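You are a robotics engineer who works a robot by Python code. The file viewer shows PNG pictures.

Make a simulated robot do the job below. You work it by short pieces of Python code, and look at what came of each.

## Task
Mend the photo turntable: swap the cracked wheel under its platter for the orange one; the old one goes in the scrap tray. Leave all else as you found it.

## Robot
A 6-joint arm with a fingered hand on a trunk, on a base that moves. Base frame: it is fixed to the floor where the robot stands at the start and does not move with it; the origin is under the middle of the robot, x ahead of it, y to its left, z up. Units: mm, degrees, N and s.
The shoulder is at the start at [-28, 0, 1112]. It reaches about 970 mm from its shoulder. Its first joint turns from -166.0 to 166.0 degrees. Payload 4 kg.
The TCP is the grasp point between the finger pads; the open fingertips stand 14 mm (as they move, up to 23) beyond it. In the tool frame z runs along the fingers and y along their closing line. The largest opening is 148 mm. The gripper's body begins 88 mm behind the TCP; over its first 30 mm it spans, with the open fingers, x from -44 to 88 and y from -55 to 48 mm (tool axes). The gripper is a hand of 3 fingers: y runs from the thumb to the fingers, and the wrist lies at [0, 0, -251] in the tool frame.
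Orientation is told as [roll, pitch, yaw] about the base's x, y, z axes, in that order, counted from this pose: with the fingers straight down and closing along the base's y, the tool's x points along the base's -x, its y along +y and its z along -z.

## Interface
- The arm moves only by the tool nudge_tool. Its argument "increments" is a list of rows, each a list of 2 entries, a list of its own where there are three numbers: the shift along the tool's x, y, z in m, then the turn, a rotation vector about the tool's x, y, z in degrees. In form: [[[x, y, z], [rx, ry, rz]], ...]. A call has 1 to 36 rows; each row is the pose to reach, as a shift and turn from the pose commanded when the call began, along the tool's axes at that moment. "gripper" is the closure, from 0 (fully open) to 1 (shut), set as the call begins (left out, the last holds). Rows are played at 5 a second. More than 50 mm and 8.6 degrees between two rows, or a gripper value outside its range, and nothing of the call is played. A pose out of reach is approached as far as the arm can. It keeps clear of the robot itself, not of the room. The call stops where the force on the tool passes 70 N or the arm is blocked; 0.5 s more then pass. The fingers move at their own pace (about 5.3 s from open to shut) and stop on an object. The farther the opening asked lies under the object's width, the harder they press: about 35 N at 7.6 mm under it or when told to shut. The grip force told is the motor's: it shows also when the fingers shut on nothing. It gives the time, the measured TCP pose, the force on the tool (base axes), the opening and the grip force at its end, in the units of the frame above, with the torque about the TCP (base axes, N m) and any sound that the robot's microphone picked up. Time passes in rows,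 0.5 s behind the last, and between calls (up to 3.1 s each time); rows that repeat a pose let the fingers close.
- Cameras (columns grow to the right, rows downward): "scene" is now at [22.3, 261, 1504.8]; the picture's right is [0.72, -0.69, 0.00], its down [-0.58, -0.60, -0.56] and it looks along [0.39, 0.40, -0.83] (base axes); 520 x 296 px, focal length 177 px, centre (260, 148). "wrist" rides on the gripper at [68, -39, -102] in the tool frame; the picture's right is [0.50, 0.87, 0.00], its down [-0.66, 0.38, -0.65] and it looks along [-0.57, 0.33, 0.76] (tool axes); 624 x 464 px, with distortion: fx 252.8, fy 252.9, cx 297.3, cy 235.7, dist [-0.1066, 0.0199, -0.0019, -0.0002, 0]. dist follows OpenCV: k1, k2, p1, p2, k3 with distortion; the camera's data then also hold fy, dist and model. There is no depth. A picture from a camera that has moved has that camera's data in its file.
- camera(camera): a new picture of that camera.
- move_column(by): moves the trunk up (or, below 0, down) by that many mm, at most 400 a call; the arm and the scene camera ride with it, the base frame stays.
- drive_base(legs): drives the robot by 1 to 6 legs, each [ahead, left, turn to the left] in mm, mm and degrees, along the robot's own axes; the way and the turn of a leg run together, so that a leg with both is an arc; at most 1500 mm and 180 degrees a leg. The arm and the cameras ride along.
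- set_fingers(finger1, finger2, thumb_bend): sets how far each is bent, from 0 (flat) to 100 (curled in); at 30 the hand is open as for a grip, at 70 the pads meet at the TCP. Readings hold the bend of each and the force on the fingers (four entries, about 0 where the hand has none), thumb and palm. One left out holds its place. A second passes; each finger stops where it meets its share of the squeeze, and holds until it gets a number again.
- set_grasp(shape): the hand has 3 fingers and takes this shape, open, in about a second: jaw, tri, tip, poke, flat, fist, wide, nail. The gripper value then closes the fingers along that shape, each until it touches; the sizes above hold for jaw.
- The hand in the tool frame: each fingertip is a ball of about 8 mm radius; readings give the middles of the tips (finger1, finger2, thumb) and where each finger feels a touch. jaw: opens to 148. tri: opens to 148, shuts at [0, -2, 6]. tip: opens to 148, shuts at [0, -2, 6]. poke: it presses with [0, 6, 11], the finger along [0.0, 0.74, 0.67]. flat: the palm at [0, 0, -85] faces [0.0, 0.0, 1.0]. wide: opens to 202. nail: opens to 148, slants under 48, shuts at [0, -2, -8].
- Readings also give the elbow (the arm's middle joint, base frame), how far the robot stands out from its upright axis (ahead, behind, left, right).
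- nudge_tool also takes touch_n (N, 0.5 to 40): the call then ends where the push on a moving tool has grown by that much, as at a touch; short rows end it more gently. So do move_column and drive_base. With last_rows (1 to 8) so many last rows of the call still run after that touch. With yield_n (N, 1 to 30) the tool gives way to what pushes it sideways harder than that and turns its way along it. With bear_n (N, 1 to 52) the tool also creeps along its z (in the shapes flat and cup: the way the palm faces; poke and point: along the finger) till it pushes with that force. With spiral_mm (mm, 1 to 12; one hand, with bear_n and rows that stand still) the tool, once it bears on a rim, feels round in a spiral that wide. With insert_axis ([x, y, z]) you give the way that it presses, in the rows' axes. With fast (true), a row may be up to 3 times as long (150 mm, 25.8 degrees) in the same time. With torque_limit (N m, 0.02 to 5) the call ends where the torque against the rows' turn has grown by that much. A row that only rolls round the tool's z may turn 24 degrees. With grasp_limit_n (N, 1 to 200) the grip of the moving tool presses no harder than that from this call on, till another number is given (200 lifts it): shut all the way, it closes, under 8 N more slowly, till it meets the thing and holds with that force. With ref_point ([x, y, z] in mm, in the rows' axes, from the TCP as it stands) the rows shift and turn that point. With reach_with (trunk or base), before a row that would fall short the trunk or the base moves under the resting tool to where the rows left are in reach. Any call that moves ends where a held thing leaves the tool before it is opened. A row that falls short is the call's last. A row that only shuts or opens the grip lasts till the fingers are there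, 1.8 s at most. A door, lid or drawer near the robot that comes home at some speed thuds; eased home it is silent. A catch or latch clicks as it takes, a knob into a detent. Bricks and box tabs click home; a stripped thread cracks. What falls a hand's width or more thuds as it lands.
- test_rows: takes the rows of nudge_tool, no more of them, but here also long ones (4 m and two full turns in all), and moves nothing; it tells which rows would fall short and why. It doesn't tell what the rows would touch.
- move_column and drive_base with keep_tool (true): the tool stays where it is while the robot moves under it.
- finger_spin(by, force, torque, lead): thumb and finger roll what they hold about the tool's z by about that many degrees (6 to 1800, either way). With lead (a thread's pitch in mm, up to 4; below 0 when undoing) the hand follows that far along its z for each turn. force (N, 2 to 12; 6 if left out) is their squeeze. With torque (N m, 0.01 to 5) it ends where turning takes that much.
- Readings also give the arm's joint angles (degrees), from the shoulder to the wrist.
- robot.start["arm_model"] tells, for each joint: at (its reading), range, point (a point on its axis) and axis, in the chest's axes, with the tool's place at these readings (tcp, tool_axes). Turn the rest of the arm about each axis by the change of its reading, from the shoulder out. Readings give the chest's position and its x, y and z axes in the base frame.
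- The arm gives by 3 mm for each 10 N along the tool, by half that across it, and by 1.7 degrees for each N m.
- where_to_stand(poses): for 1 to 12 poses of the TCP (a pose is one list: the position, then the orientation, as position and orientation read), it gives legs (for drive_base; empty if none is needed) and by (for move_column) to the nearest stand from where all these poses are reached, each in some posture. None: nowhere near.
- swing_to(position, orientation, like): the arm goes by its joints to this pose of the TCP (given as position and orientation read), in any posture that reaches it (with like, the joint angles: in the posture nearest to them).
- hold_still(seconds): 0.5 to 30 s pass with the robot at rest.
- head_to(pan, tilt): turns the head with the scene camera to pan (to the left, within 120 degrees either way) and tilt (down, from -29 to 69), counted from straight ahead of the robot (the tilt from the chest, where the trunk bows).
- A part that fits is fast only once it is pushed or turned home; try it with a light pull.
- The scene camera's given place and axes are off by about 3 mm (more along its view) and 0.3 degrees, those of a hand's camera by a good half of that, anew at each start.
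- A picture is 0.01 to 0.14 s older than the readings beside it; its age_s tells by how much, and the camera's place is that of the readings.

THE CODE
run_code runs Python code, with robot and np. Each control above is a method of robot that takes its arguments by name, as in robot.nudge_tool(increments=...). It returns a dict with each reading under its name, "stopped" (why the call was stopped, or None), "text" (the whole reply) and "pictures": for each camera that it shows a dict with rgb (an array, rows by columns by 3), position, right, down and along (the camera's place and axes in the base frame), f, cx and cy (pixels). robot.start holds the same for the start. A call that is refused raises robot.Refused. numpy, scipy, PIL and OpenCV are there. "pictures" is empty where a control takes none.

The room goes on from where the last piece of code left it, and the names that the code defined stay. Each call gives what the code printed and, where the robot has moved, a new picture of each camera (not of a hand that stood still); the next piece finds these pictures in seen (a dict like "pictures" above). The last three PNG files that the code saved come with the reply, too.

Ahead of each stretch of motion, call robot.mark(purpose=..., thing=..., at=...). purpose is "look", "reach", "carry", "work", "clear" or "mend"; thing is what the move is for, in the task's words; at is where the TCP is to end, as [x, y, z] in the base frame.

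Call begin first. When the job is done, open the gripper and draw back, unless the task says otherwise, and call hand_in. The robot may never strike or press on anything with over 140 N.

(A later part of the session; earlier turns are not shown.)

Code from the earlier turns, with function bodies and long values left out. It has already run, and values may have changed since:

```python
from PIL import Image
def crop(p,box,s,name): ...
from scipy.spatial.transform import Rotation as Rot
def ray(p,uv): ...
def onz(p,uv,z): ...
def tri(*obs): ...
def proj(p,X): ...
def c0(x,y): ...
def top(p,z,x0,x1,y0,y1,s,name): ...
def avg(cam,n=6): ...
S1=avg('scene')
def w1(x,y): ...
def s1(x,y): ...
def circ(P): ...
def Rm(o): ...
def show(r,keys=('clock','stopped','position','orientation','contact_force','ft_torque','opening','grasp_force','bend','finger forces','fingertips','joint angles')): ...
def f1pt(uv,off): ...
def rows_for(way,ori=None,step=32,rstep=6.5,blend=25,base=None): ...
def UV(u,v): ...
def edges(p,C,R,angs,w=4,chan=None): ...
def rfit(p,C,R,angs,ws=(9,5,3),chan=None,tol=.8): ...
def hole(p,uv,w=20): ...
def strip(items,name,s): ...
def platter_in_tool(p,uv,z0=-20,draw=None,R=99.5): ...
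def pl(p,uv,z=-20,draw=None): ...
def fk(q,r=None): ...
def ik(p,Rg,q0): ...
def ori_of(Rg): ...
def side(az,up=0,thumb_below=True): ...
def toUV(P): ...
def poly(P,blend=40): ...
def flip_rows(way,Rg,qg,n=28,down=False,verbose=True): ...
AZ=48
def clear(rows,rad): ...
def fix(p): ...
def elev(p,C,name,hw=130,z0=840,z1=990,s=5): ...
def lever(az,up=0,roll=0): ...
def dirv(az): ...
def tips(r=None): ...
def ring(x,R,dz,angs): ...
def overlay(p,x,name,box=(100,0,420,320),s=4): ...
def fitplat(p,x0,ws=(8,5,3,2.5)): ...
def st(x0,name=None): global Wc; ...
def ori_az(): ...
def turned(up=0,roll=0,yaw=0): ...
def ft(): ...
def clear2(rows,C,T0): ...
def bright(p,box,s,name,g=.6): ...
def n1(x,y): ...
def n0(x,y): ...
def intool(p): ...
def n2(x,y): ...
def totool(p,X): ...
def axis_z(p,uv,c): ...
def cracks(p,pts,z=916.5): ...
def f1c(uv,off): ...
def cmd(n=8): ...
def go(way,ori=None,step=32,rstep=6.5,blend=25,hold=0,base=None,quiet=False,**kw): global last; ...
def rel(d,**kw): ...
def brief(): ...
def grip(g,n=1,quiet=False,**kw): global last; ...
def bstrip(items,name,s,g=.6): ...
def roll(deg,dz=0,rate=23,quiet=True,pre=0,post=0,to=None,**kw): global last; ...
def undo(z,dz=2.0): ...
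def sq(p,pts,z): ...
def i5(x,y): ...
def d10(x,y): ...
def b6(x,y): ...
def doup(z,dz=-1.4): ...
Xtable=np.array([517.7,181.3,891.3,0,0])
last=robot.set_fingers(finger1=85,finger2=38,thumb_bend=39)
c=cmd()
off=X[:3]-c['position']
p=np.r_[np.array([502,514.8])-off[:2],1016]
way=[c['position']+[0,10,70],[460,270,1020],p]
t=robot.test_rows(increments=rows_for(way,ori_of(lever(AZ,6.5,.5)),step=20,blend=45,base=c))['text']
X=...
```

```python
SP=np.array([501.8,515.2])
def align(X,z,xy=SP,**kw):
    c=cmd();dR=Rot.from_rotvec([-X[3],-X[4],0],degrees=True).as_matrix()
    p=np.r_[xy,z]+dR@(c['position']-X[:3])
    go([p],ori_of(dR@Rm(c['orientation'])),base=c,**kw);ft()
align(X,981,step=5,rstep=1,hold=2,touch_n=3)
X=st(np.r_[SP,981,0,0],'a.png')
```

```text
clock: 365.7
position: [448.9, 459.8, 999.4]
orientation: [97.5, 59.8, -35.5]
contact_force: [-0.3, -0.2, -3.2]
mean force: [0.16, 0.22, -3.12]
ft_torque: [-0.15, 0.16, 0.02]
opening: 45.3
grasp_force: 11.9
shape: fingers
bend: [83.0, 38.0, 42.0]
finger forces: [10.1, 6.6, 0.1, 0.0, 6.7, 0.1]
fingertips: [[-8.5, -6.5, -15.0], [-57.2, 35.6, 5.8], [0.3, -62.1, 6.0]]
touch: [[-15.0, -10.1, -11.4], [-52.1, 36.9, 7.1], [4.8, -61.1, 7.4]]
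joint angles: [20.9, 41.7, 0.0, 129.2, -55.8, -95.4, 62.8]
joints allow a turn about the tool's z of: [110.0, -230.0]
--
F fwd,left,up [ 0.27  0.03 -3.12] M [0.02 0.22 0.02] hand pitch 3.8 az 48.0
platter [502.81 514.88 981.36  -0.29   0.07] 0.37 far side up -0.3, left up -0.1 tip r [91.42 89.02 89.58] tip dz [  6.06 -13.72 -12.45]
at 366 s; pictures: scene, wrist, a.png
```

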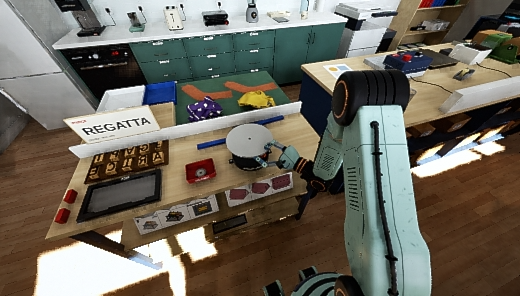

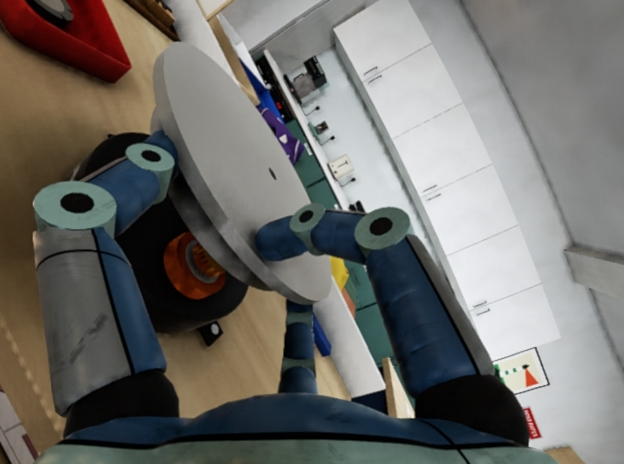

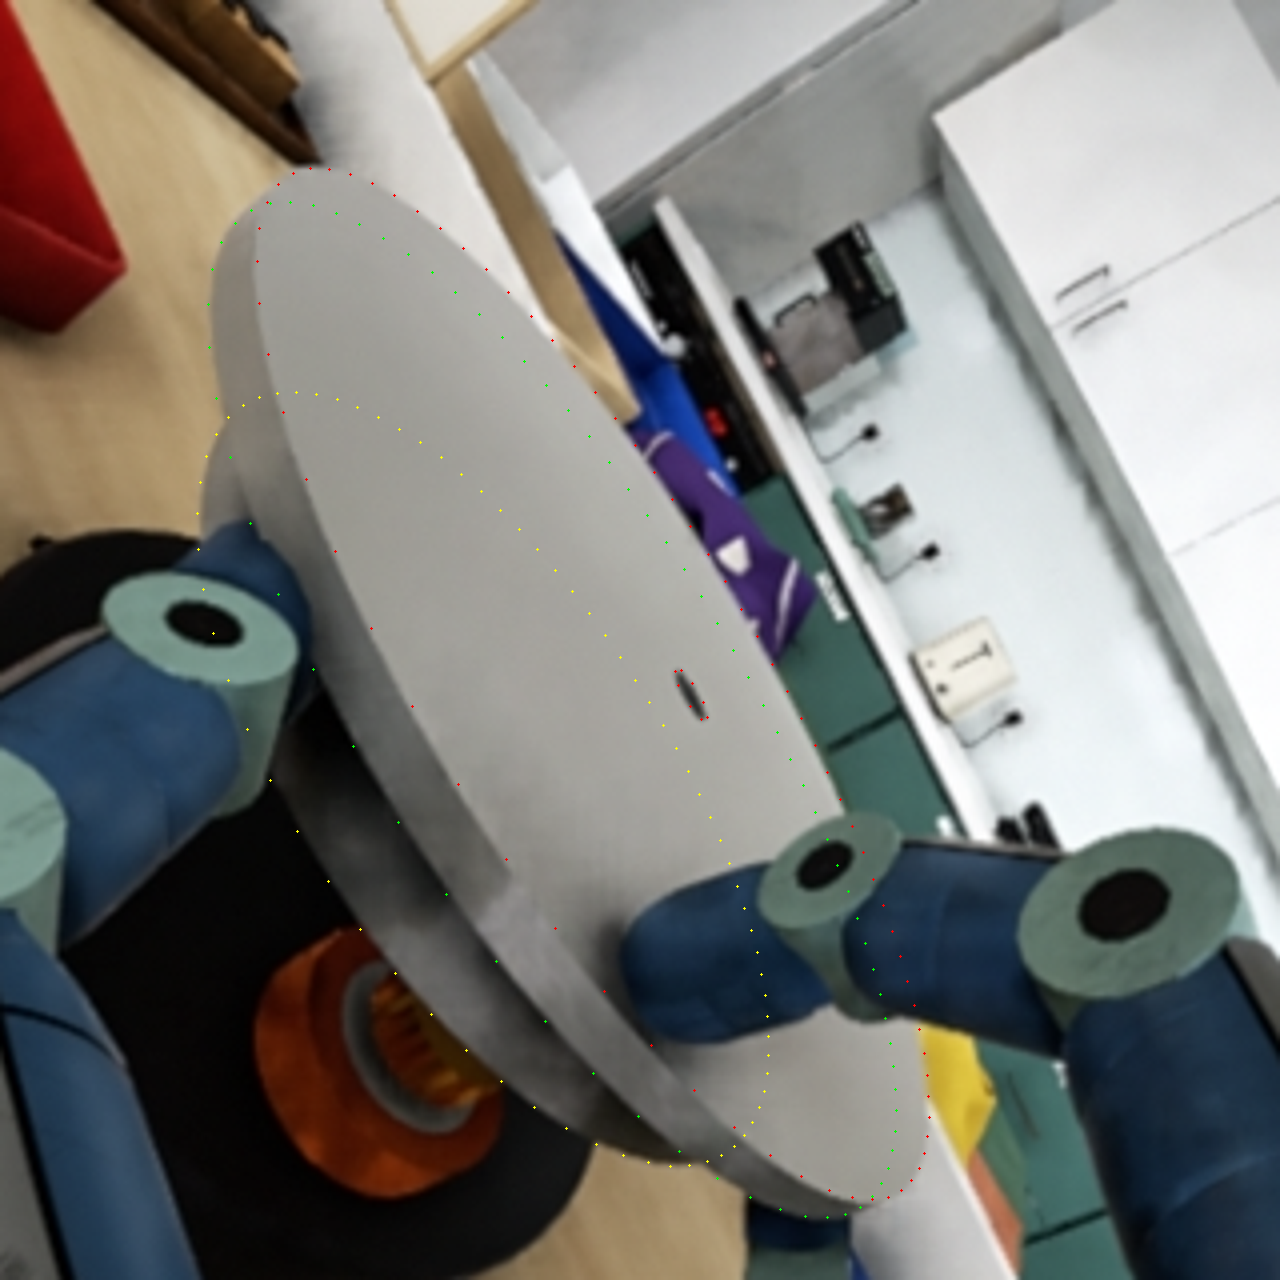

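```python
z=last['position'][2]
rel([[-.6,.2,-3],[-.6,.2,-20]],step=2.5,blend=1,touch_n=2,hold=2);ft()
X=st(X+[0,0,last['position'][2]-z,0,0])
```

```text
clock: 368.5
position: [447.8, 458.2, 977.7]
orientation: [97.5, 59.8, -35.5]
contact_force: [-0.3, -0.3, -3.2]
mean force: [0.51, 0.07, -2.58]
ft_torque: [-0.15, 0.2, 0.01]
opening: 45.3
grasp_force: 11.6
shape: fingers
bend: [83.0, 38.0, 42.0]
finger forces: [10.3, 6.7, 0.0, 0.0, 7.0, 0.0]
fingertips: [[-9.3, -7.9, -12.7], [-57.2, 35.6, 5.8], [0.3, -62.1, 6.0]]
touch: [[-13.9, -10.5, -11.5], [-52.0, 36.6, 7.1], [4.9, -61.0, 7.4]]
joint angles: [20.7, 45.2, 0.0, 128.0, -55.8, -96.7, 60.9]
joints allow a turn about the tool's z of: [110.0, -230.0]
--
F fwd,left,up [ 0.39 -0.33 -2.58] M [0.05 0.25 0.01] hand pitch 3.8 az 48.0
platter [501.98 515.63 959.02  -0.54   0.36] 0.36 far side up -0.6, left up -0.1 tip r [90.96 91.33 90.14] tip dz [  4.85 -13.52 -12.34]
at 369 s; pictures: scene, wrist
```

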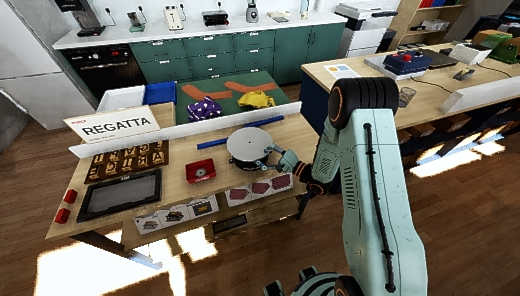

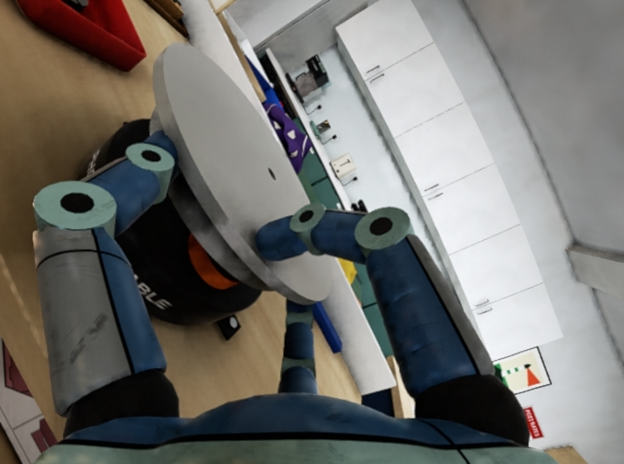

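```python
z=last['position'][2]
rel([0,0,-20],step=2,touch_n=3);ft()
X=st(X+[0,0,last['position'][2]-z,0,0],'a.png')
```

```text
clock: 371.1
position: [448.0, 459.7, 959.1]
orientation: [97.6, 59.8, -35.4]
contact_force: [0.3, 0.5, -2.0]
ft_torque: [-0.13, 0.14, -0.01]
opening: 45.1
grasp_force: 11.4
shape: fingers
bend: [83.0, 38.0, 42.0]
finger forces: [9.6, 6.2, 0.0, 0.1, 6.3, 0.0]
fingertips: [[-10.4, -6.6, -14.2], [-56.0, 35.2, 6.1], [0.3, -62.1, 6.0]]
touch: [[-15.0, -9.8, -11.1], [-52.8, 36.8, 6.8], [4.9, -60.7, 4.3]]
joint angles: [20.5, 48.4, 0.0, 126.5, -55.8, -97.7, 59.4]
joints allow a turn about the tool's z of: [110.0, -230.0]
--
F fwd,left,up [ 0.57  0.11 -2.  ] M [ 0.02  0.19 -0.01] hand pitch 3.8 az 48.0
platter [503.09 516.24 942.49   0.33  -0.39] 0.26 far side up 0.5, left up -0.1 tip r [92.27 89.89 91.08] tip dz [  4.21 -13.28 -12.99]
at 371 s; pictures: scene, wrist, a.png
```

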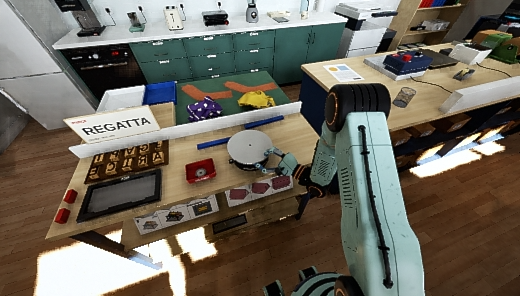

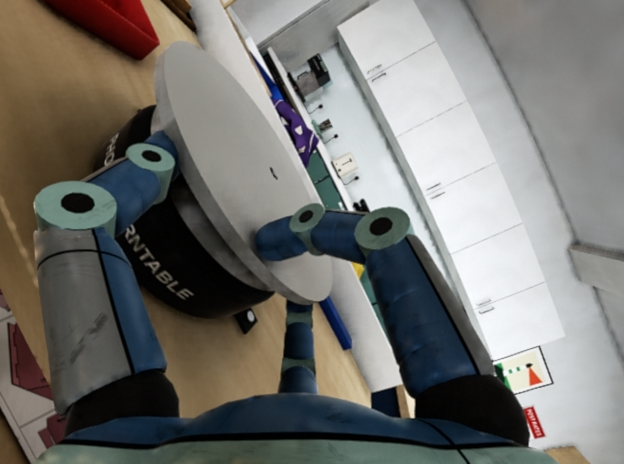

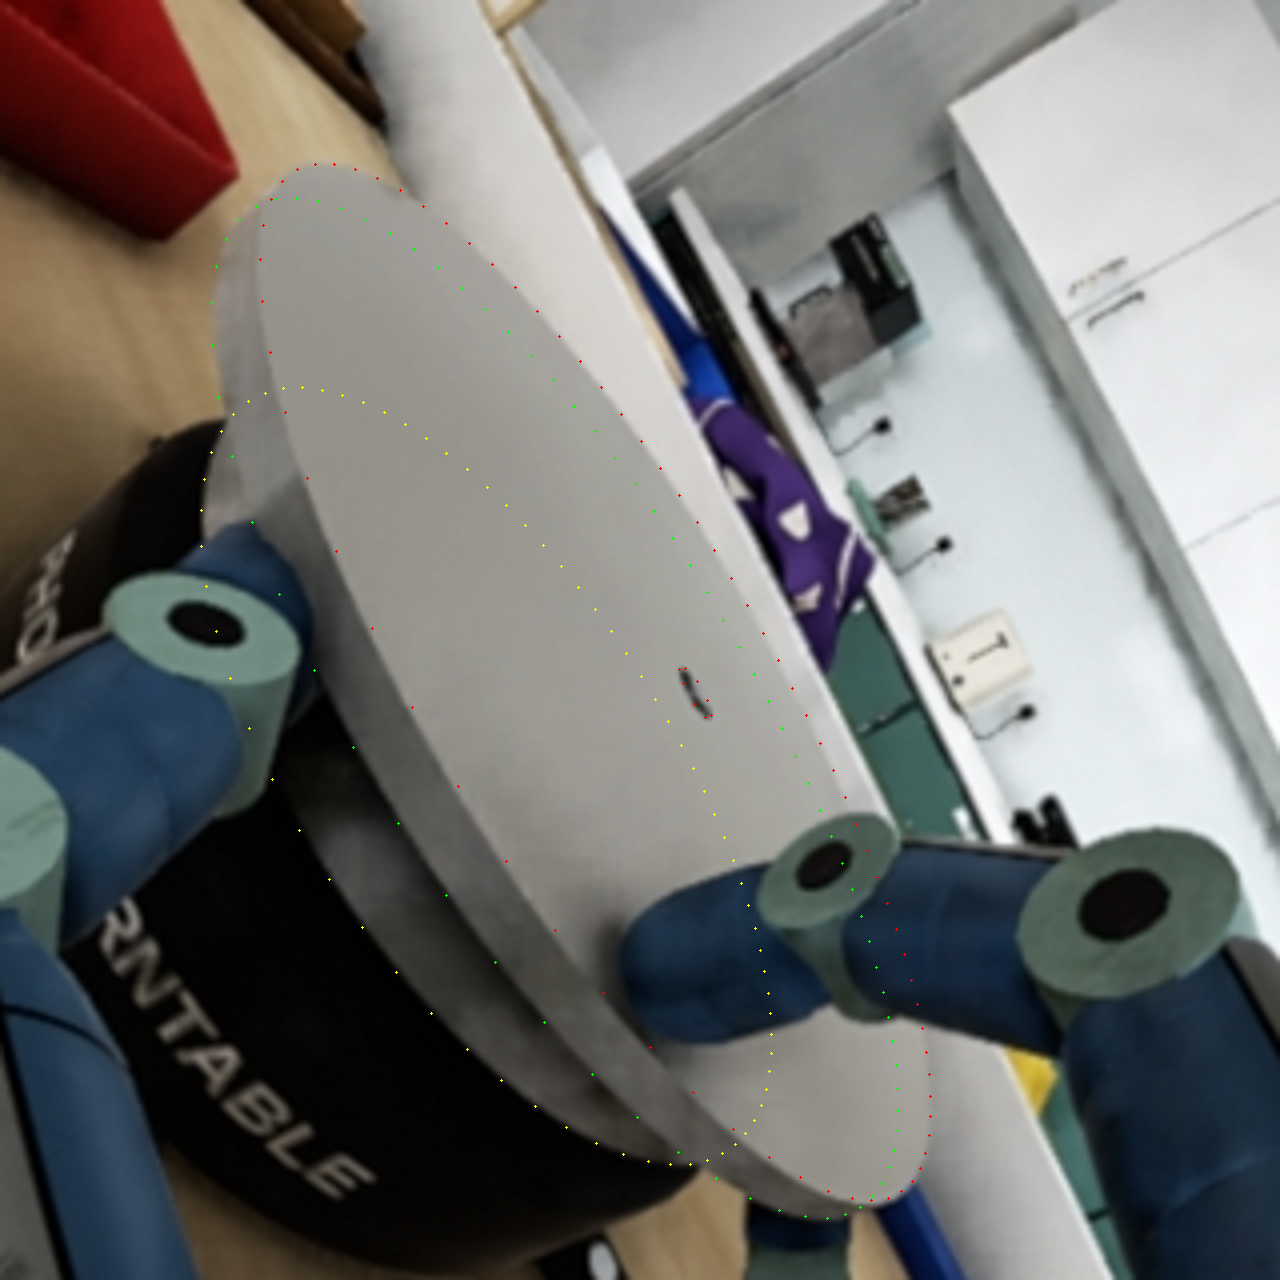

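```python
robot.mark(purpose='clear',thing='platter',at=[398,402,956])
last=robot.set_fingers(finger1=68,finger2=32,thumb_bend=32);show(last)
X=st(X)
```

```text
clock: 372.2
position: [447.7, 459.4, 958.8]
orientation: [97.4, 60.2, -35.6]
contact_force: [-0.2, -0.1, 0.1]
mean force: [0.05, -0.24, -0.56]
ft_torque: [-0.02, -0.03, 0.01]
opening: 71.7
grasp_force: 0.1
shape: fingers
bend: [68.0, 32.0, 34.0]
finger forces: [0.0, 0.0, 0.1, 0.0, 0.0, 0.1]
fingertips: [[10.9, 4.5, 5.8], [-67.2, 38.9, 6.0], [-0.7, -80.6, 4.9]]
joint angles: [20.6, 48.3, 0.0, 126.6, -55.8, -97.6, 59.8]
--
platter [501.93 515.47 941.66   0.12   0.16] 0.28 far side up -0.0, left up 0.2 tip r [ 73.05  94.67 101.03] tip dz [ 29.14 -21.42 -23.16]
at 372 s; pictures: scene, wrist
```

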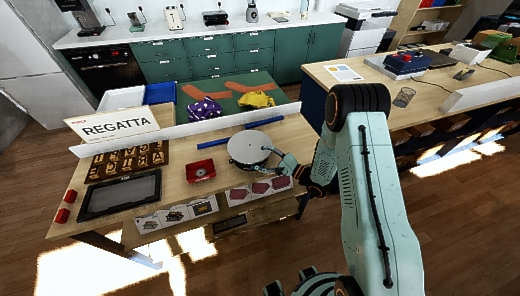

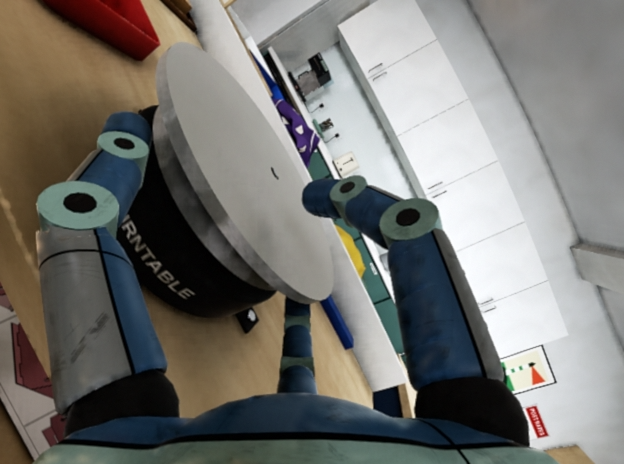

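```python
c=cmd();way=[c['position']-70*dirv(AZ),c['position']-130*dirv(AZ)+[0,0,35]]
t=robot.test_rows(increments=rows_for(way,None,step=20,base=c))['text'];print(t)
robot.mark(purpose='clear',thing='platter',at=way[-1].round().tolist())
go(way,step=20,base=c,gripper=0,hold=1)
X=st(X,'a.png')
Send=avg('scene',6)
a=Image.new('RGB',(1280,1280))
for i,p in enumerate((S1,Send)): a.paste(Image.fromarray(p['rgb']).crop((30,70,350,230)).resize((1280,640),Image.BICUBIC),(0,640*i))
a.save('b.png')
```

```text
every row is in reach
fingertips at the last pose, as now bent (base frame): [[363.0, 367.0, 1006.0], [416.0, 324.0, 955.0], [313.0, 415.0, 954.0]]
clock: 374.5
position: [360.3, 363.1, 993.3]
orientation: [97.3, 60.2, -35.6]
contact_force: [0.2, 0.2, 1.2]
ft_torque: [-0.04, -0.03, 0.0]
opening: 145.7
grasp_force: 0.1
shape: tip
bend: [30.0, 30.0, 31.0]
finger forces: [0.0, 0.0, 0.0, 0.0, 0.0, 0.1]
fingertips: [[71.1, 40.8, 6.4], [-71.3, 40.7, 6.1], [0.0, -82.0, 6.6]]
joint angles: [40.9, 43.5, 0.0, 137.7, -77.0, -100.6, 54.4]
joints allow a turn about the tool's z of: [110.0, -220.0]
--
platter [501.46 514.02 941.62   0.14   0.12] 0.11 far side up 0.0, left up 0.2 tip r [205.39 208.73 211.39] tip dz [133.95  10.53  11.5 ]
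at 375 s; pictures: scene, wrist, a.png, b.png
```

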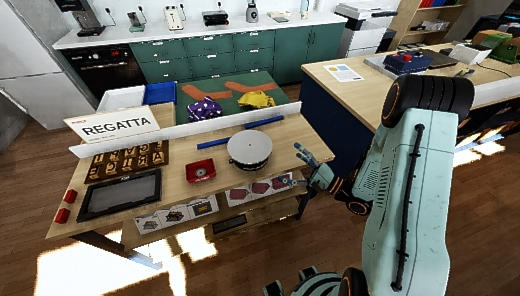

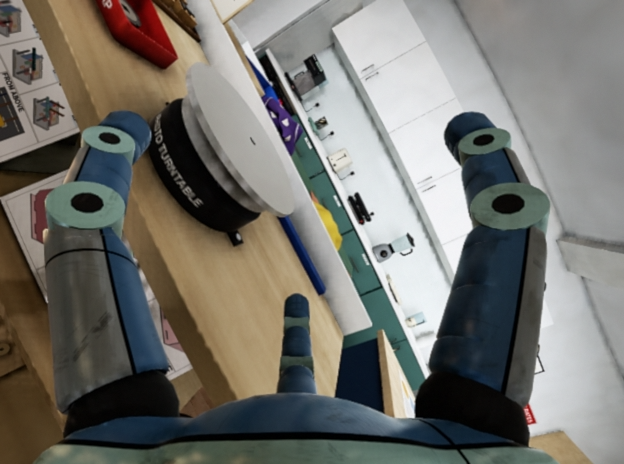

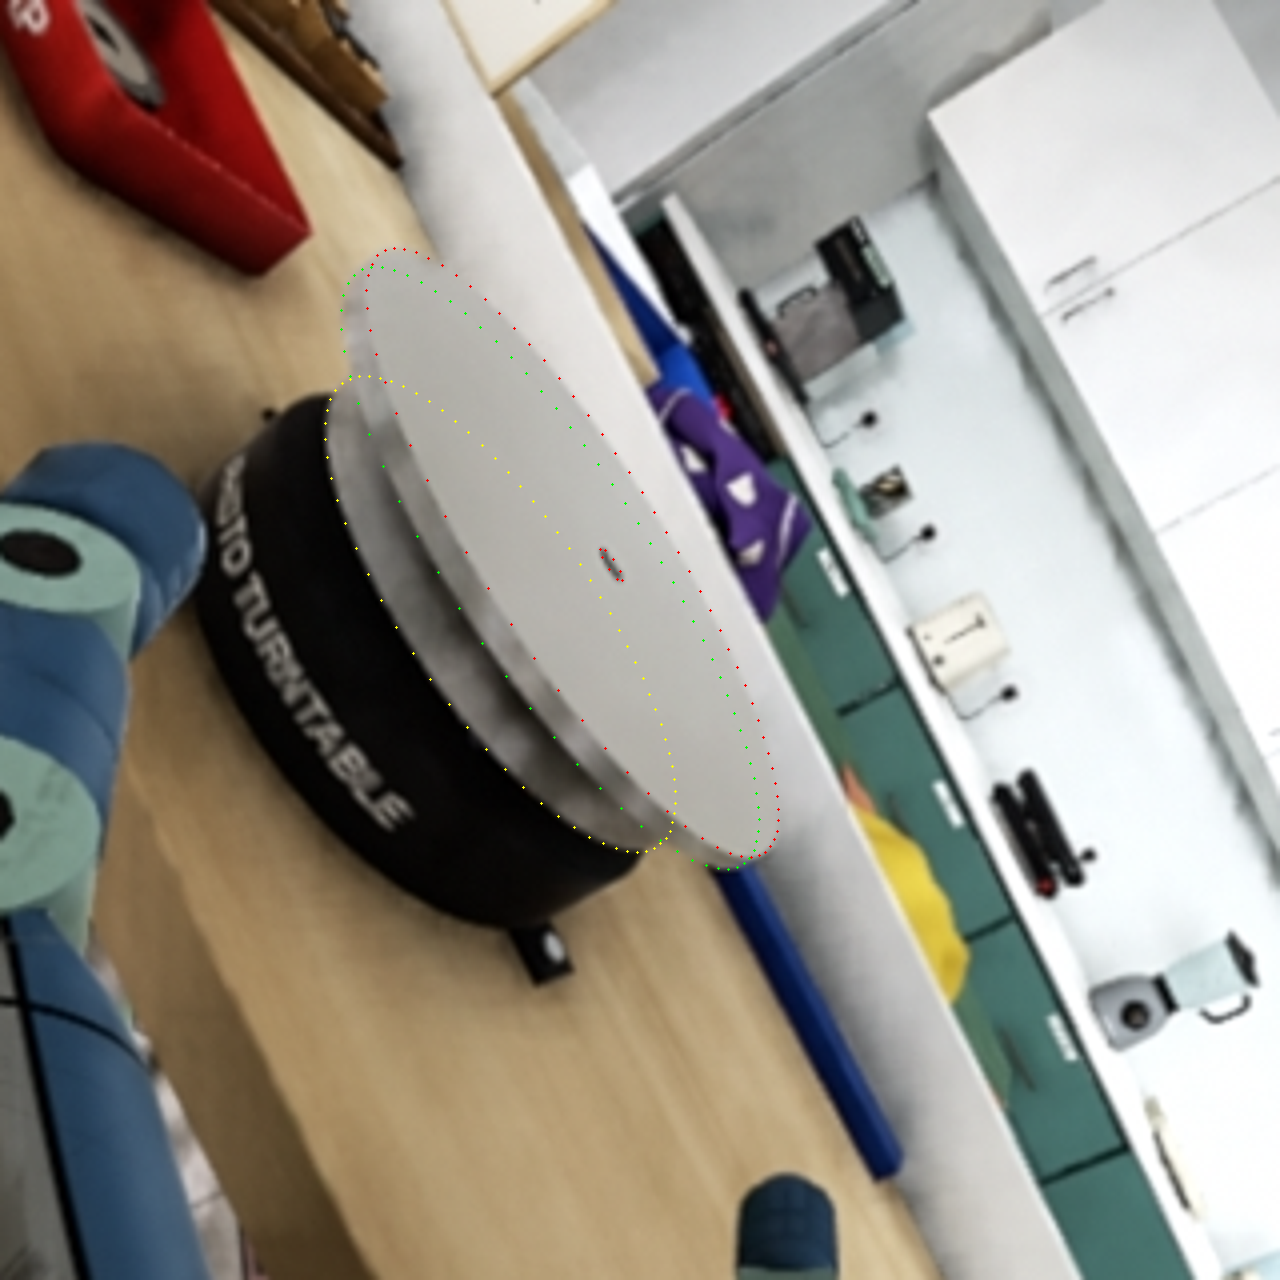

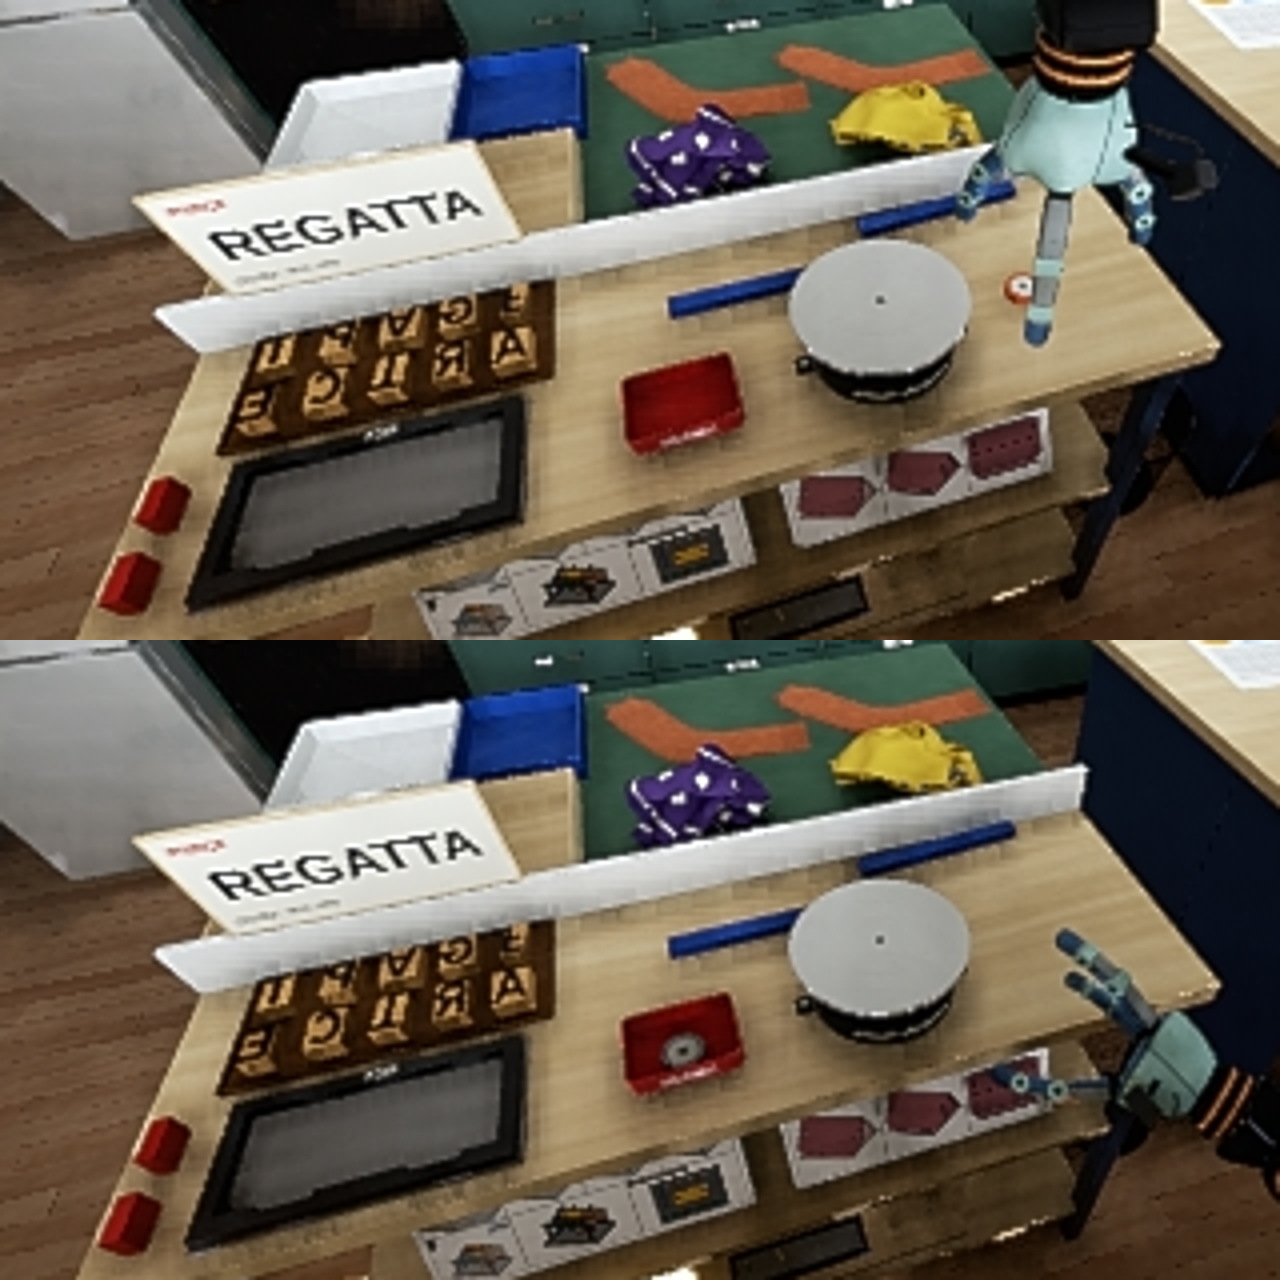

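Request:
hand_in()

```text
Handed in.
```

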